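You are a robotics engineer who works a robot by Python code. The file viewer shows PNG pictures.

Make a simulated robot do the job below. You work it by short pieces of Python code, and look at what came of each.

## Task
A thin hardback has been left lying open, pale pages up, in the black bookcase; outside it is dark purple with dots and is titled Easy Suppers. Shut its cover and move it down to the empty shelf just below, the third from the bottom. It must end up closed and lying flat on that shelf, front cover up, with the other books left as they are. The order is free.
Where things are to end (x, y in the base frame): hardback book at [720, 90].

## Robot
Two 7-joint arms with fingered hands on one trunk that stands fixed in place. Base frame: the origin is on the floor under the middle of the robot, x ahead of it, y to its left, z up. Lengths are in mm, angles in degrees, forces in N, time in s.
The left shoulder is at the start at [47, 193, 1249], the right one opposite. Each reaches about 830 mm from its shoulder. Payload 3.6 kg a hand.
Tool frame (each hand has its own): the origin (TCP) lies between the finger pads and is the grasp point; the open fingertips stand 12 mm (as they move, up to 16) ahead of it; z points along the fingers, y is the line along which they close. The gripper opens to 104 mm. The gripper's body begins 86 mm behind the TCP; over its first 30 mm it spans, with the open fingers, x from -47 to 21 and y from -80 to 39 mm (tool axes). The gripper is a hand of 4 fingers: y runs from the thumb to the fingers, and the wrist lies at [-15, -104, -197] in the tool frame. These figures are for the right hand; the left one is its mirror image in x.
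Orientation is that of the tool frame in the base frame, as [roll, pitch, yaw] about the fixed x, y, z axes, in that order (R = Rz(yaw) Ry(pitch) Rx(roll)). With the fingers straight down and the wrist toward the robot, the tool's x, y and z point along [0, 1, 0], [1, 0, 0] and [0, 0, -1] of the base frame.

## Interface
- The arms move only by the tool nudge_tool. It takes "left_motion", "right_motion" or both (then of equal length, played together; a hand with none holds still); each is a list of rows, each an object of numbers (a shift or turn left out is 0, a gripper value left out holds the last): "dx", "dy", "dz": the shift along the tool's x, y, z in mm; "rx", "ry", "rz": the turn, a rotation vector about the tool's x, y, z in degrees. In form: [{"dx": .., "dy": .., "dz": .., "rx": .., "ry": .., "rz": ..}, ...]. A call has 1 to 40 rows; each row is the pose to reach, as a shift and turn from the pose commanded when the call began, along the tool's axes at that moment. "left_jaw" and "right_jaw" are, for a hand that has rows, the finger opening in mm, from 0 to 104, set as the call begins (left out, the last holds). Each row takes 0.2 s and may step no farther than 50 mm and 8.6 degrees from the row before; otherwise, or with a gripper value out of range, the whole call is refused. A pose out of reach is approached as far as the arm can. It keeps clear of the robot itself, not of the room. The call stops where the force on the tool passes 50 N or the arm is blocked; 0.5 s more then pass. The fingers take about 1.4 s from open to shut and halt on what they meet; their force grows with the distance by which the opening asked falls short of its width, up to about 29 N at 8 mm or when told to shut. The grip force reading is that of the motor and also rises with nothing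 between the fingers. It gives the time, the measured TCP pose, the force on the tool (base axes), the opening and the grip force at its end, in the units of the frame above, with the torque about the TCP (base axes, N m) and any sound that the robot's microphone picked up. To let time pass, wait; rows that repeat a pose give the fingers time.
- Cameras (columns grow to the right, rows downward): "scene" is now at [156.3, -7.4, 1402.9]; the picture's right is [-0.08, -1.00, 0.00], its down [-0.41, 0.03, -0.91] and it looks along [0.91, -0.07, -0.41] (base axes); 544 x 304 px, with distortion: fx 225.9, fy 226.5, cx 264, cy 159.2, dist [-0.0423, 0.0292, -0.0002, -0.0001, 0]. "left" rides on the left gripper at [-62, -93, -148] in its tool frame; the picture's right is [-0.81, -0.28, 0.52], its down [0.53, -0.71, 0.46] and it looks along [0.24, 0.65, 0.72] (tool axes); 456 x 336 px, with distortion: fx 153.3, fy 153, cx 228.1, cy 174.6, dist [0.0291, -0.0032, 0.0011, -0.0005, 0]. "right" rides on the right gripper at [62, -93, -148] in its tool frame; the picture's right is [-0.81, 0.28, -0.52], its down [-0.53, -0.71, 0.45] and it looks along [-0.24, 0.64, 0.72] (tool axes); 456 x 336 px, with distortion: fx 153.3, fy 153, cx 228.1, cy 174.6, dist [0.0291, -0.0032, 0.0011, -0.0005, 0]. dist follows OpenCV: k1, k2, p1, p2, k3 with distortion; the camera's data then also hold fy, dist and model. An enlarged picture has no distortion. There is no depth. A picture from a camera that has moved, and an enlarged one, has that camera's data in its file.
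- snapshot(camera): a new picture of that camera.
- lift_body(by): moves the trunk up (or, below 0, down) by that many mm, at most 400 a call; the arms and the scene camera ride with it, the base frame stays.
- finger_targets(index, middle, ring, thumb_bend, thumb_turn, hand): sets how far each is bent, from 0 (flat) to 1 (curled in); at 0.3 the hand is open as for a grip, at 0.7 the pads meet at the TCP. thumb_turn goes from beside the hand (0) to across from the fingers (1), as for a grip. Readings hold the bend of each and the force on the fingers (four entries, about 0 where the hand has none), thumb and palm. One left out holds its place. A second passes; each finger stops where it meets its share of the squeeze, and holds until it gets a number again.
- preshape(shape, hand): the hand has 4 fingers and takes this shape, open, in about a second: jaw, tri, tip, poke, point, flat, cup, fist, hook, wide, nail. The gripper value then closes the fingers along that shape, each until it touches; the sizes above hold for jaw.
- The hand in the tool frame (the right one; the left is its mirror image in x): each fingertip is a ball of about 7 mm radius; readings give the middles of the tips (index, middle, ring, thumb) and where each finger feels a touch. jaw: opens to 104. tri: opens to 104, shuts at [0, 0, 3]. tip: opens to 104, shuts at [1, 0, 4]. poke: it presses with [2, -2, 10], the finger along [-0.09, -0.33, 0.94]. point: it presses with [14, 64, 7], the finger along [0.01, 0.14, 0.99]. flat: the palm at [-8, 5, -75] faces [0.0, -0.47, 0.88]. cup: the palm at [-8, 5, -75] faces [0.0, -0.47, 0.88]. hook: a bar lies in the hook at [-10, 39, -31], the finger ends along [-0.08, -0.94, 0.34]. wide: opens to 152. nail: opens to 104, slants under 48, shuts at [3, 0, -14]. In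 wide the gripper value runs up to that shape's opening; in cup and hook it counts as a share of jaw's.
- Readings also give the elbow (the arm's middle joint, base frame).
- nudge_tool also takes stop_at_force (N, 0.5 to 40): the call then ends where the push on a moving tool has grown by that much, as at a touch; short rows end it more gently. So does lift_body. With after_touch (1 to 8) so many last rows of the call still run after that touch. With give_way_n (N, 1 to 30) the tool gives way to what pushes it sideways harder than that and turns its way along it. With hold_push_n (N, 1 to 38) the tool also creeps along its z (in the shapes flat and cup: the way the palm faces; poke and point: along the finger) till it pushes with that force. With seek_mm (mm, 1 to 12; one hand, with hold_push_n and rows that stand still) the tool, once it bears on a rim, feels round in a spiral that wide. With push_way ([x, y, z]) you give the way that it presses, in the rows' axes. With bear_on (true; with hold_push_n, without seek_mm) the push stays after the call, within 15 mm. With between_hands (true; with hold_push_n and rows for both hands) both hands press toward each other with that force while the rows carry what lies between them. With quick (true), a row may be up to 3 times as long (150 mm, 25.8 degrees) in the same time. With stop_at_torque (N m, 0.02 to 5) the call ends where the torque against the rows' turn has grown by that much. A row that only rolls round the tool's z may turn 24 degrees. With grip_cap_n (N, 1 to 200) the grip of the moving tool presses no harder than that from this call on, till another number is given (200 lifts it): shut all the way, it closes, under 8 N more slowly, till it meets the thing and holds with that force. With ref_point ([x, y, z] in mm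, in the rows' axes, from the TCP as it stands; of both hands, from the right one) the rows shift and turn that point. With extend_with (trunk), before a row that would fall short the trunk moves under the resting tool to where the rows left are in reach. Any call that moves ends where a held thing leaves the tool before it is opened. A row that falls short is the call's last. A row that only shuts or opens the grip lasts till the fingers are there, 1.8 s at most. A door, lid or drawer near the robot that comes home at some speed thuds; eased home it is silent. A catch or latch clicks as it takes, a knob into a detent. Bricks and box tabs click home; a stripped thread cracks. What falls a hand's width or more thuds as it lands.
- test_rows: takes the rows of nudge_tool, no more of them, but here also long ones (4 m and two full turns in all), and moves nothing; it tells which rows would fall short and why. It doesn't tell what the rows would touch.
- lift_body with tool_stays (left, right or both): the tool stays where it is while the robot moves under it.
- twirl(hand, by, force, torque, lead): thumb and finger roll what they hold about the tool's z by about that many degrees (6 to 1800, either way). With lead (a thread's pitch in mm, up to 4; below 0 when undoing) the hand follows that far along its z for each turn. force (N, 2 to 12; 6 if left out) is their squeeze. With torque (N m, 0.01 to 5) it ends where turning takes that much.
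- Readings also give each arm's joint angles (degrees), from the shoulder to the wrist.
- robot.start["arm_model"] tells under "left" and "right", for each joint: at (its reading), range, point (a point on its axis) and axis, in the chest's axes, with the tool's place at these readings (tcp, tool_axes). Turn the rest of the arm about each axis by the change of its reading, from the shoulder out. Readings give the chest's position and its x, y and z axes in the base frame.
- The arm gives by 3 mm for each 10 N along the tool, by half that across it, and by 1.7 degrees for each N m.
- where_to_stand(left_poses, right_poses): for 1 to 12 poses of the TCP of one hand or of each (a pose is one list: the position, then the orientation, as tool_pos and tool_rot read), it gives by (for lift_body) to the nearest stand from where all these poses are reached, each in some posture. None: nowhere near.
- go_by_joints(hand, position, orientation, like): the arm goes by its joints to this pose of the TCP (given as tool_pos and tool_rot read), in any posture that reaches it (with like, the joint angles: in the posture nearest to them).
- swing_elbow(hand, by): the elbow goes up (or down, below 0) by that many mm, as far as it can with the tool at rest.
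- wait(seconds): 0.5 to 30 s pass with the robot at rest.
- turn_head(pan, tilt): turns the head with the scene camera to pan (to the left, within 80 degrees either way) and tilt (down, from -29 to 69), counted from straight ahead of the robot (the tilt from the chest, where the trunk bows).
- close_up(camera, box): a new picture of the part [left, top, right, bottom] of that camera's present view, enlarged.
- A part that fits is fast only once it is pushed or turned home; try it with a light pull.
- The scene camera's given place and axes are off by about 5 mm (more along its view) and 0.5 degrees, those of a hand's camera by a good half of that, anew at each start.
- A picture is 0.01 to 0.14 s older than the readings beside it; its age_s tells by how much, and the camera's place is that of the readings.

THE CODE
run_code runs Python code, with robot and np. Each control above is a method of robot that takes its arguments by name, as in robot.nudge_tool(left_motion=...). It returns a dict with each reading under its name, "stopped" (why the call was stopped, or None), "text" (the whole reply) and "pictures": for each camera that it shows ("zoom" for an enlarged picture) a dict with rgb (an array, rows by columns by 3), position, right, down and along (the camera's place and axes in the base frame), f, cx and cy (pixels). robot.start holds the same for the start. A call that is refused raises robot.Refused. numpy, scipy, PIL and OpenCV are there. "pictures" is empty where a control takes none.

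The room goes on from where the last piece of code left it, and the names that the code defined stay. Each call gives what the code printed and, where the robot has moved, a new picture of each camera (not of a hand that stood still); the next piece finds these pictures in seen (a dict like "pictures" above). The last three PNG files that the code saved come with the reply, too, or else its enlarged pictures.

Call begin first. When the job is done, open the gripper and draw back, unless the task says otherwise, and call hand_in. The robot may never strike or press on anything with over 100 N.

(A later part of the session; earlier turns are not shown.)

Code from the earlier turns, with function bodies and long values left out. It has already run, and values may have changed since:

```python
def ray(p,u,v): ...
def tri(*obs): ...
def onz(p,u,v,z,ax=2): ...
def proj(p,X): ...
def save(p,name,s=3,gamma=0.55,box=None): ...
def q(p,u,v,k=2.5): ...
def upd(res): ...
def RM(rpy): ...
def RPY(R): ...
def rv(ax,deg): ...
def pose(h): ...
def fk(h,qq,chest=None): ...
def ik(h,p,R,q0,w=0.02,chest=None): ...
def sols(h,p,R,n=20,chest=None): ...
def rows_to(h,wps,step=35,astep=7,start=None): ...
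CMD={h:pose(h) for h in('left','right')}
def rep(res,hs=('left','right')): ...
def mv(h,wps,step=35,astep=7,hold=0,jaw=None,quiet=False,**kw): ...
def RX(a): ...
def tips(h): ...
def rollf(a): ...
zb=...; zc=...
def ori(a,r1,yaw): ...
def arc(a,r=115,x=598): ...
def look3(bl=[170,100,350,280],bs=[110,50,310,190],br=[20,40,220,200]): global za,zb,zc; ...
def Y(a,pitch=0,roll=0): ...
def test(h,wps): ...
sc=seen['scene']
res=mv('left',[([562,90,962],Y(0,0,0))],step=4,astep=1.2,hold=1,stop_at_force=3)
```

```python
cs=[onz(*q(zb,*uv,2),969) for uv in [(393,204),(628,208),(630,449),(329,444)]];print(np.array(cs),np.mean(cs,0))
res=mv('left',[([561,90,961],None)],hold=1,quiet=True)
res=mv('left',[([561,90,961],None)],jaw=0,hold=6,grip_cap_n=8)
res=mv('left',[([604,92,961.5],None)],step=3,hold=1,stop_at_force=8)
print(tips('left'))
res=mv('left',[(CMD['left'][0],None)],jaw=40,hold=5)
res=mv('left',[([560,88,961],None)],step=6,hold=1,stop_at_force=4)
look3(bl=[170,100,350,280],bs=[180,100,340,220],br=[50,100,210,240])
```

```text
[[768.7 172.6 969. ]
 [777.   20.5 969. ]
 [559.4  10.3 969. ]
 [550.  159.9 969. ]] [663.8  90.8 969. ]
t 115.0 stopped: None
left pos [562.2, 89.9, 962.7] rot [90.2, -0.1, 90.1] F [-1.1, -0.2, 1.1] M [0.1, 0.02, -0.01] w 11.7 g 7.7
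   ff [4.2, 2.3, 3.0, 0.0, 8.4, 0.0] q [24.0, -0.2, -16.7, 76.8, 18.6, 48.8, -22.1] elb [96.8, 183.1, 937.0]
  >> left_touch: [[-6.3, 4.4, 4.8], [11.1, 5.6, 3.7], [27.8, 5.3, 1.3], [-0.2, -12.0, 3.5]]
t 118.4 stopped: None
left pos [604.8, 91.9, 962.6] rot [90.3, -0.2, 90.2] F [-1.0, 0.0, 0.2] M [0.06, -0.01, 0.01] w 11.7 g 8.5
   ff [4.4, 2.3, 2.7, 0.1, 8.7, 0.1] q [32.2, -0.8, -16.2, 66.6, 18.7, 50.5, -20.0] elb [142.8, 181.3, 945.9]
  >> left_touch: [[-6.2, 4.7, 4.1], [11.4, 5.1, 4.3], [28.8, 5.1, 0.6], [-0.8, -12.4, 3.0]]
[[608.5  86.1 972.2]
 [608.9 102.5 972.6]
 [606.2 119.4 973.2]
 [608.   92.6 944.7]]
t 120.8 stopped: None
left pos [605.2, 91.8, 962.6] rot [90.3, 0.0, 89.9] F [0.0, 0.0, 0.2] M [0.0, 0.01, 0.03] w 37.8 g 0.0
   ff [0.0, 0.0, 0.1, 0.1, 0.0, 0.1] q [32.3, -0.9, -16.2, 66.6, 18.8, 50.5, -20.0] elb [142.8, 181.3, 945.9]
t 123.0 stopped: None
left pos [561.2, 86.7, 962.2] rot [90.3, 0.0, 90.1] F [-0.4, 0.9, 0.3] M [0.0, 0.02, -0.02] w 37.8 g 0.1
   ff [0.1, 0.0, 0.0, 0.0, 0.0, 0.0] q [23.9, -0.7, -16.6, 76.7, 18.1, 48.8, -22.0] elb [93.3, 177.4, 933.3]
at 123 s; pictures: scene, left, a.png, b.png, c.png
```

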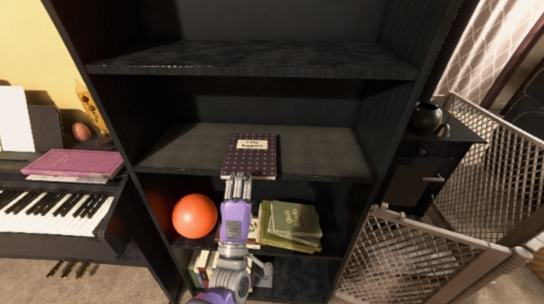

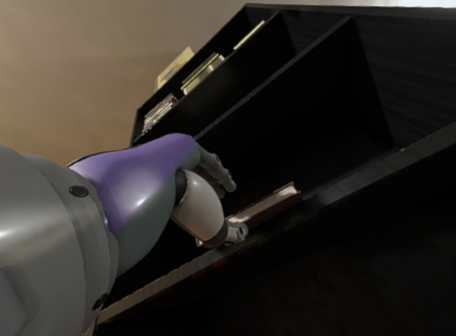

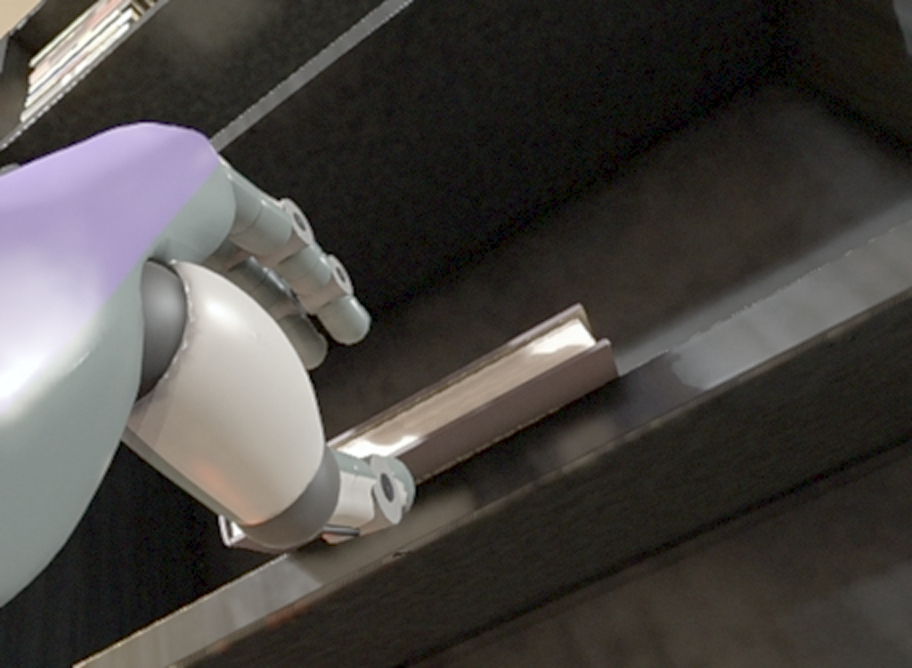

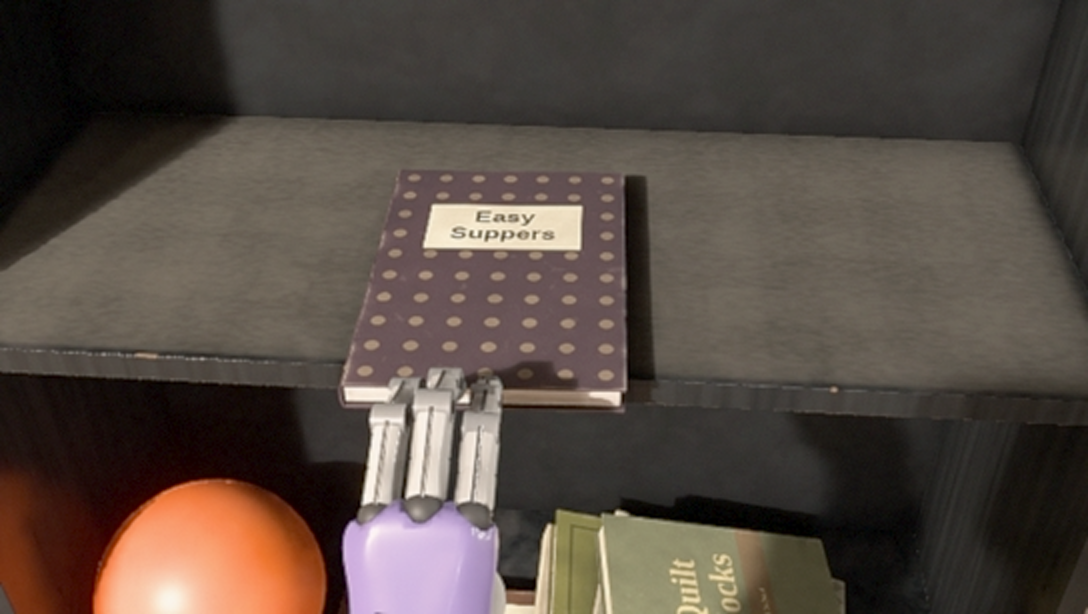

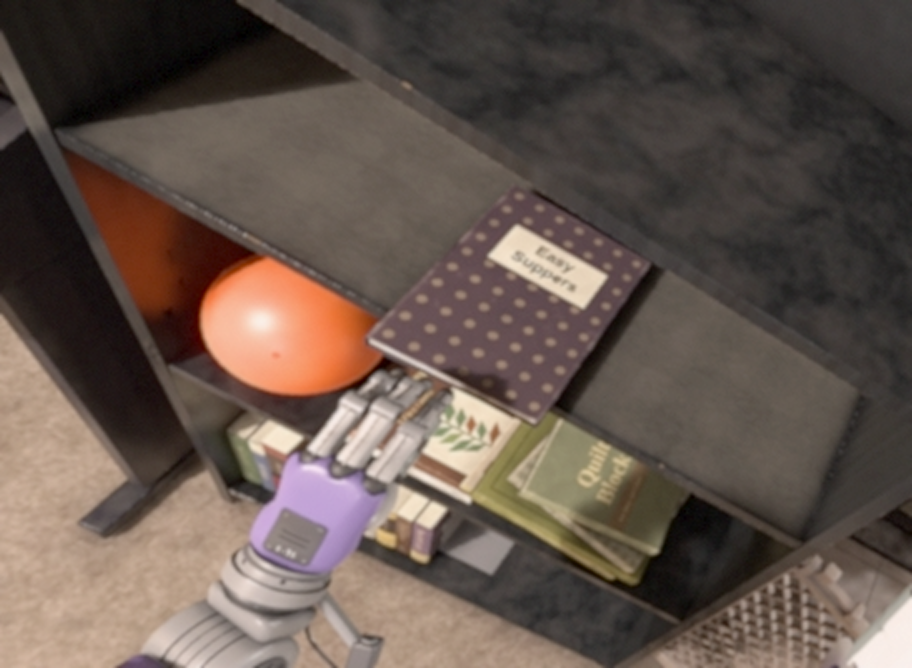

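```python
res=mv('left',[([562,91,947.5],Y(-1))],jaw=10,step=3,hold=4)
print(tips('left'))
dz=960-tips('left')[:2,2].mean();print(dz)
res=mv('left',[([575,91,947.5+dz],None),([609,91,947.5+dz],None)],step=2,stop_at_force=6)
print(tips('left'))
look3(bl=[170,100,350,280],bs=[180,100,340,220],br=[50,100,210,240])
```

```text
t 124.8 stopped: None
left pos [564.2, 89.6, 948.3] rot [90.3, 0.0, 89.2] F [-0.2, -0.9, 0.1] M [0.02, 0.0, 0.0] w 10.2 g 0.0
   ff [0.0, 0.0, 0.0, 0.1, 0.1, 0.0] q [25.2, 0.4, -17.2, 72.6, 17.9, 51.6, -19.7] elb [102.7, 186.2, 935.3]
[[568.1  83.6 959.8]
 [568.6 100.4 960. ]
 [564.6 117.3 961.1]
 [567.1  89.2 935.2]]
0.12136466344713881
t 129.9 stopped: None
left pos [609.5, 89.9, 949.5] rot [90.2, 0.0, 89.2] F [-0.8, -0.3, -0.8] M [-0.01, -0.02, 0.03] w 10.2 g 0.0
   ff [0.1, 0.7, 0.0, 0.0, 0.1, 0.1] q [34.3, -0.9, -16.8, 60.9, 17.9, 53.9, -17.7] elb [151.9, 179.4, 952.8]
  >> left_touch: [-, [16.9, 9.8, 12.0], -, -]
[[613.4  83.9 961. ]
 [613.9 100.7 961.2]
 [609.8 117.6 962.3]
 [612.4  89.5 936.4]]
at 130 s; pictures: scene, left, a.png, b.png, c.png
```

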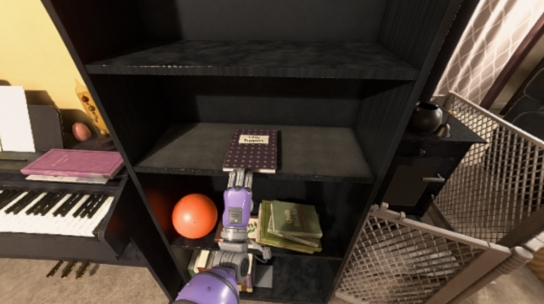

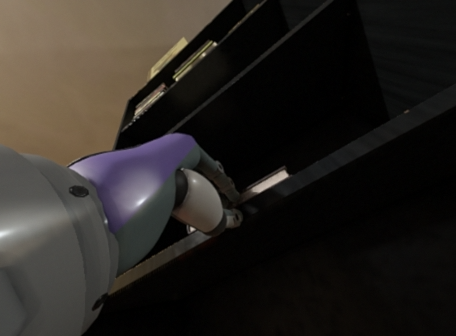

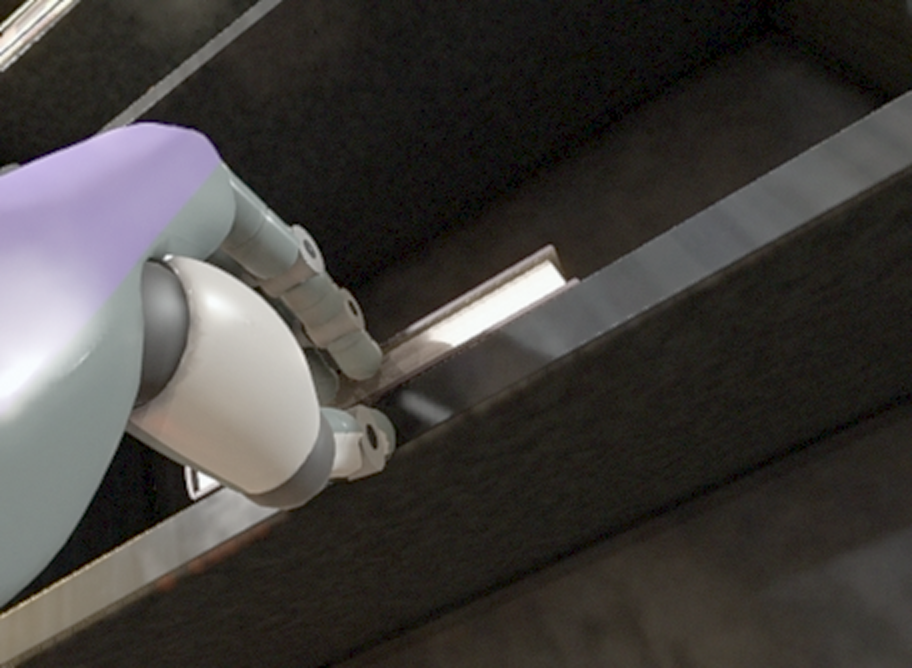

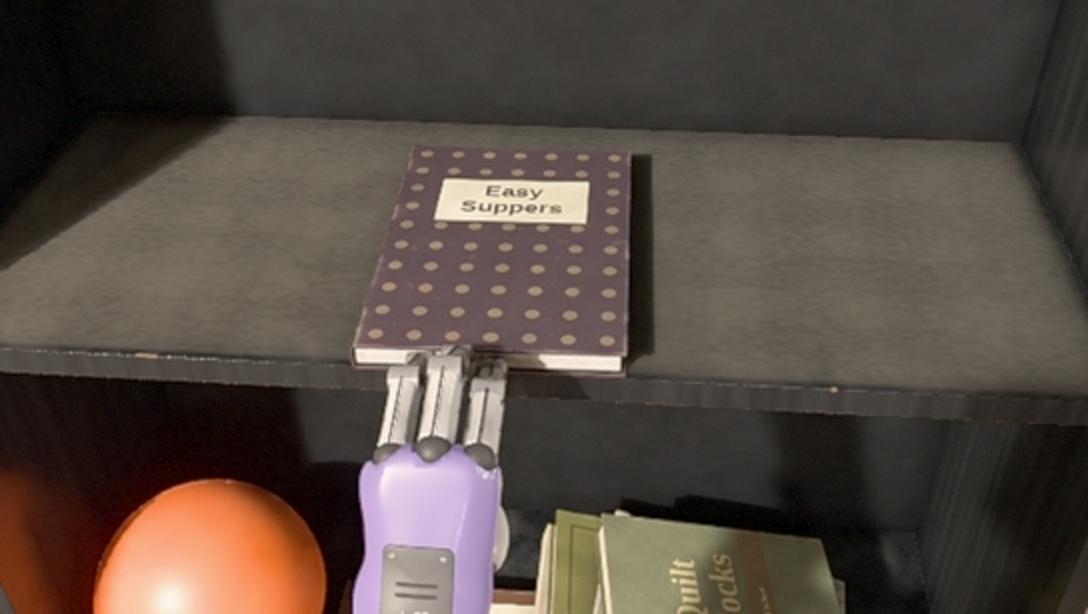

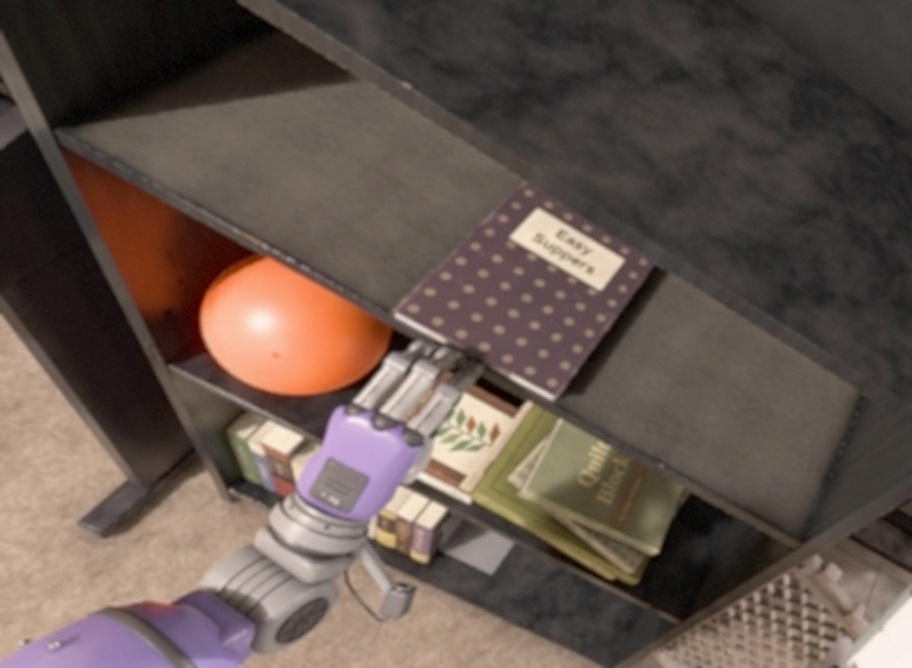

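```python
res=mv('left',[([560,91,948],None)],step=8,hold=1)
res=mv('left',[([480,230,1040],Y(-10))],step=20,jaw=104,hold=2)
res=upd(robot.wait(seconds=2))
zb=robot.close_up(camera='scene',box=[180,100,340,220])['pictures']['zoom']
cs=[onz(*q(zb,*uv,2),969) for uv in [(413,145),(632,152),(627,354),(353,345)]];print(np.array(cs),np.mean(cs,0))
print('shelf edge seen at',onz(*q(zb,340,364,2),951.5),onz(*q(zb,660,377,2),951.5))
save(zb,'a.png',2,.7)
save(robot.snapshot(camera='right')['pictures']['right'],'b.png',2.5)
```

```text
t 131.7 stopped: None
left pos [560.1, 90.4, 948.7] rot [90.4, 0.0, 89.2] F [-0.7, 0.2, 0.0] M [0.0, -0.03, -0.01] w 11.0 g 0.0
   ff [0.0, 0.0, 0.1, 0.0, 0.0, 0.1] q [24.3, 0.3, -16.8, 73.9, 17.5, 51.2, -19.6] elb [98.0, 186.3, 933.3]
t 134.3 stopped: None
left pos [481.1, 229.4, 1041.6] rot [90.1, 0.3, 79.9] F [-0.9, 0.4, 0.6] M [0.01, 0.01, 0.01] w 103.9 g 0.1
   ff [0.0, 0.1, 0.0, 0.0, 0.0, 0.0] q [5.8, 26.7, -5.5, 108.0, 27.9, 37.5, -4.4] elb [7.5, 330.4, 966.3]
[[844.3 174.  969. ]
 [847.9  20.8 969. ]
 [631.8  14.9 969. ]
 [626.4 165.7 969. ]] [737.6  93.8 969. ]
shelf edge seen at [629.8 175.9 951.5] [634.2  -3.9 951.5]
at 136 s; pictures: scene, left, a.png, b.png
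```

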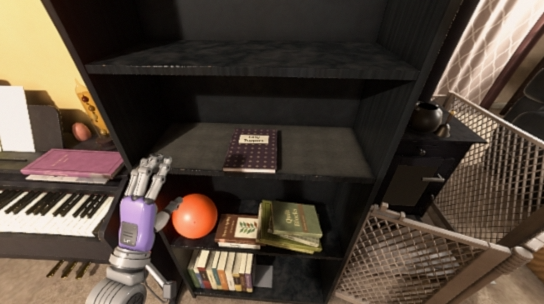

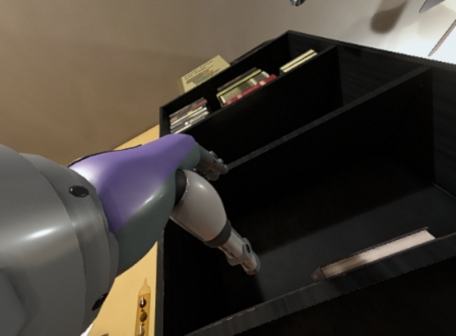

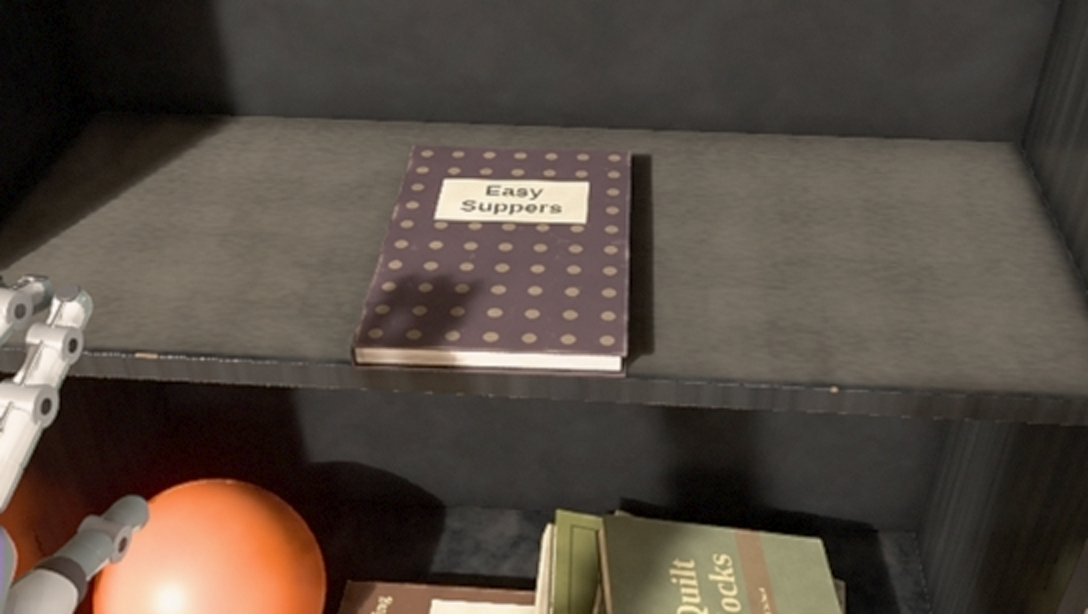

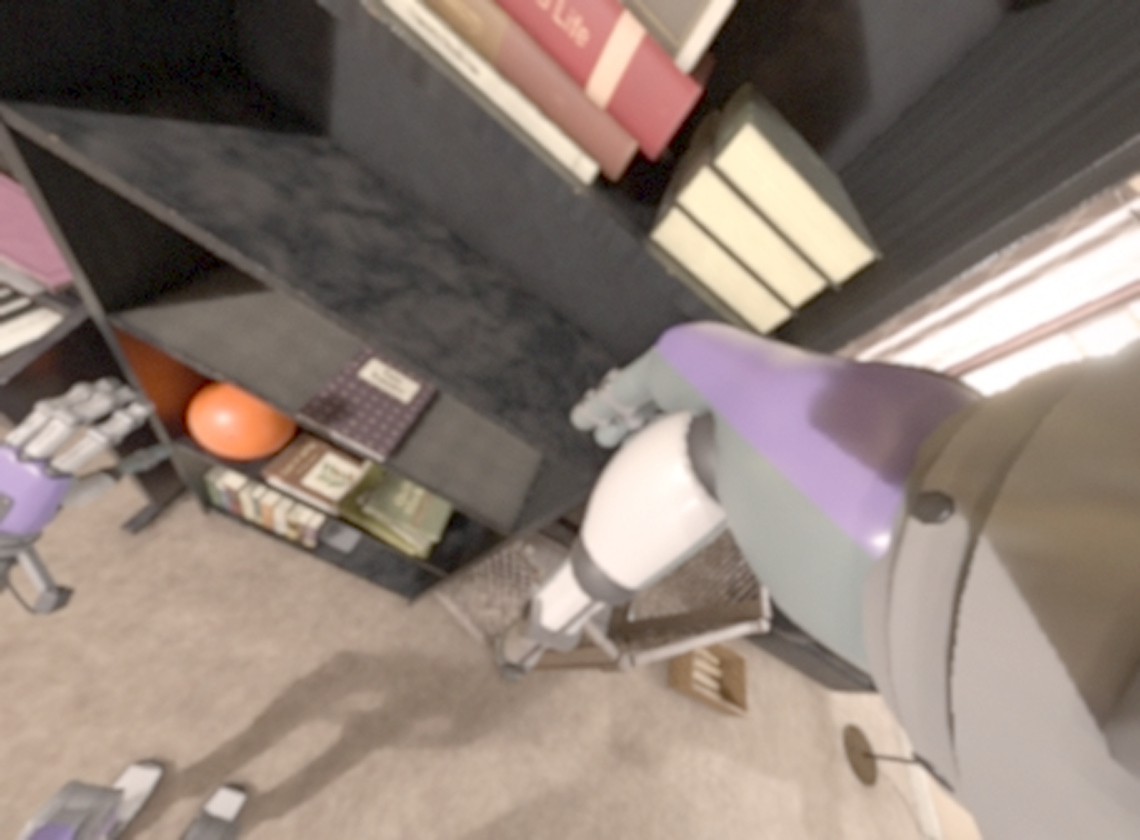

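Request:
hand_in()

```text
Handed in.
```

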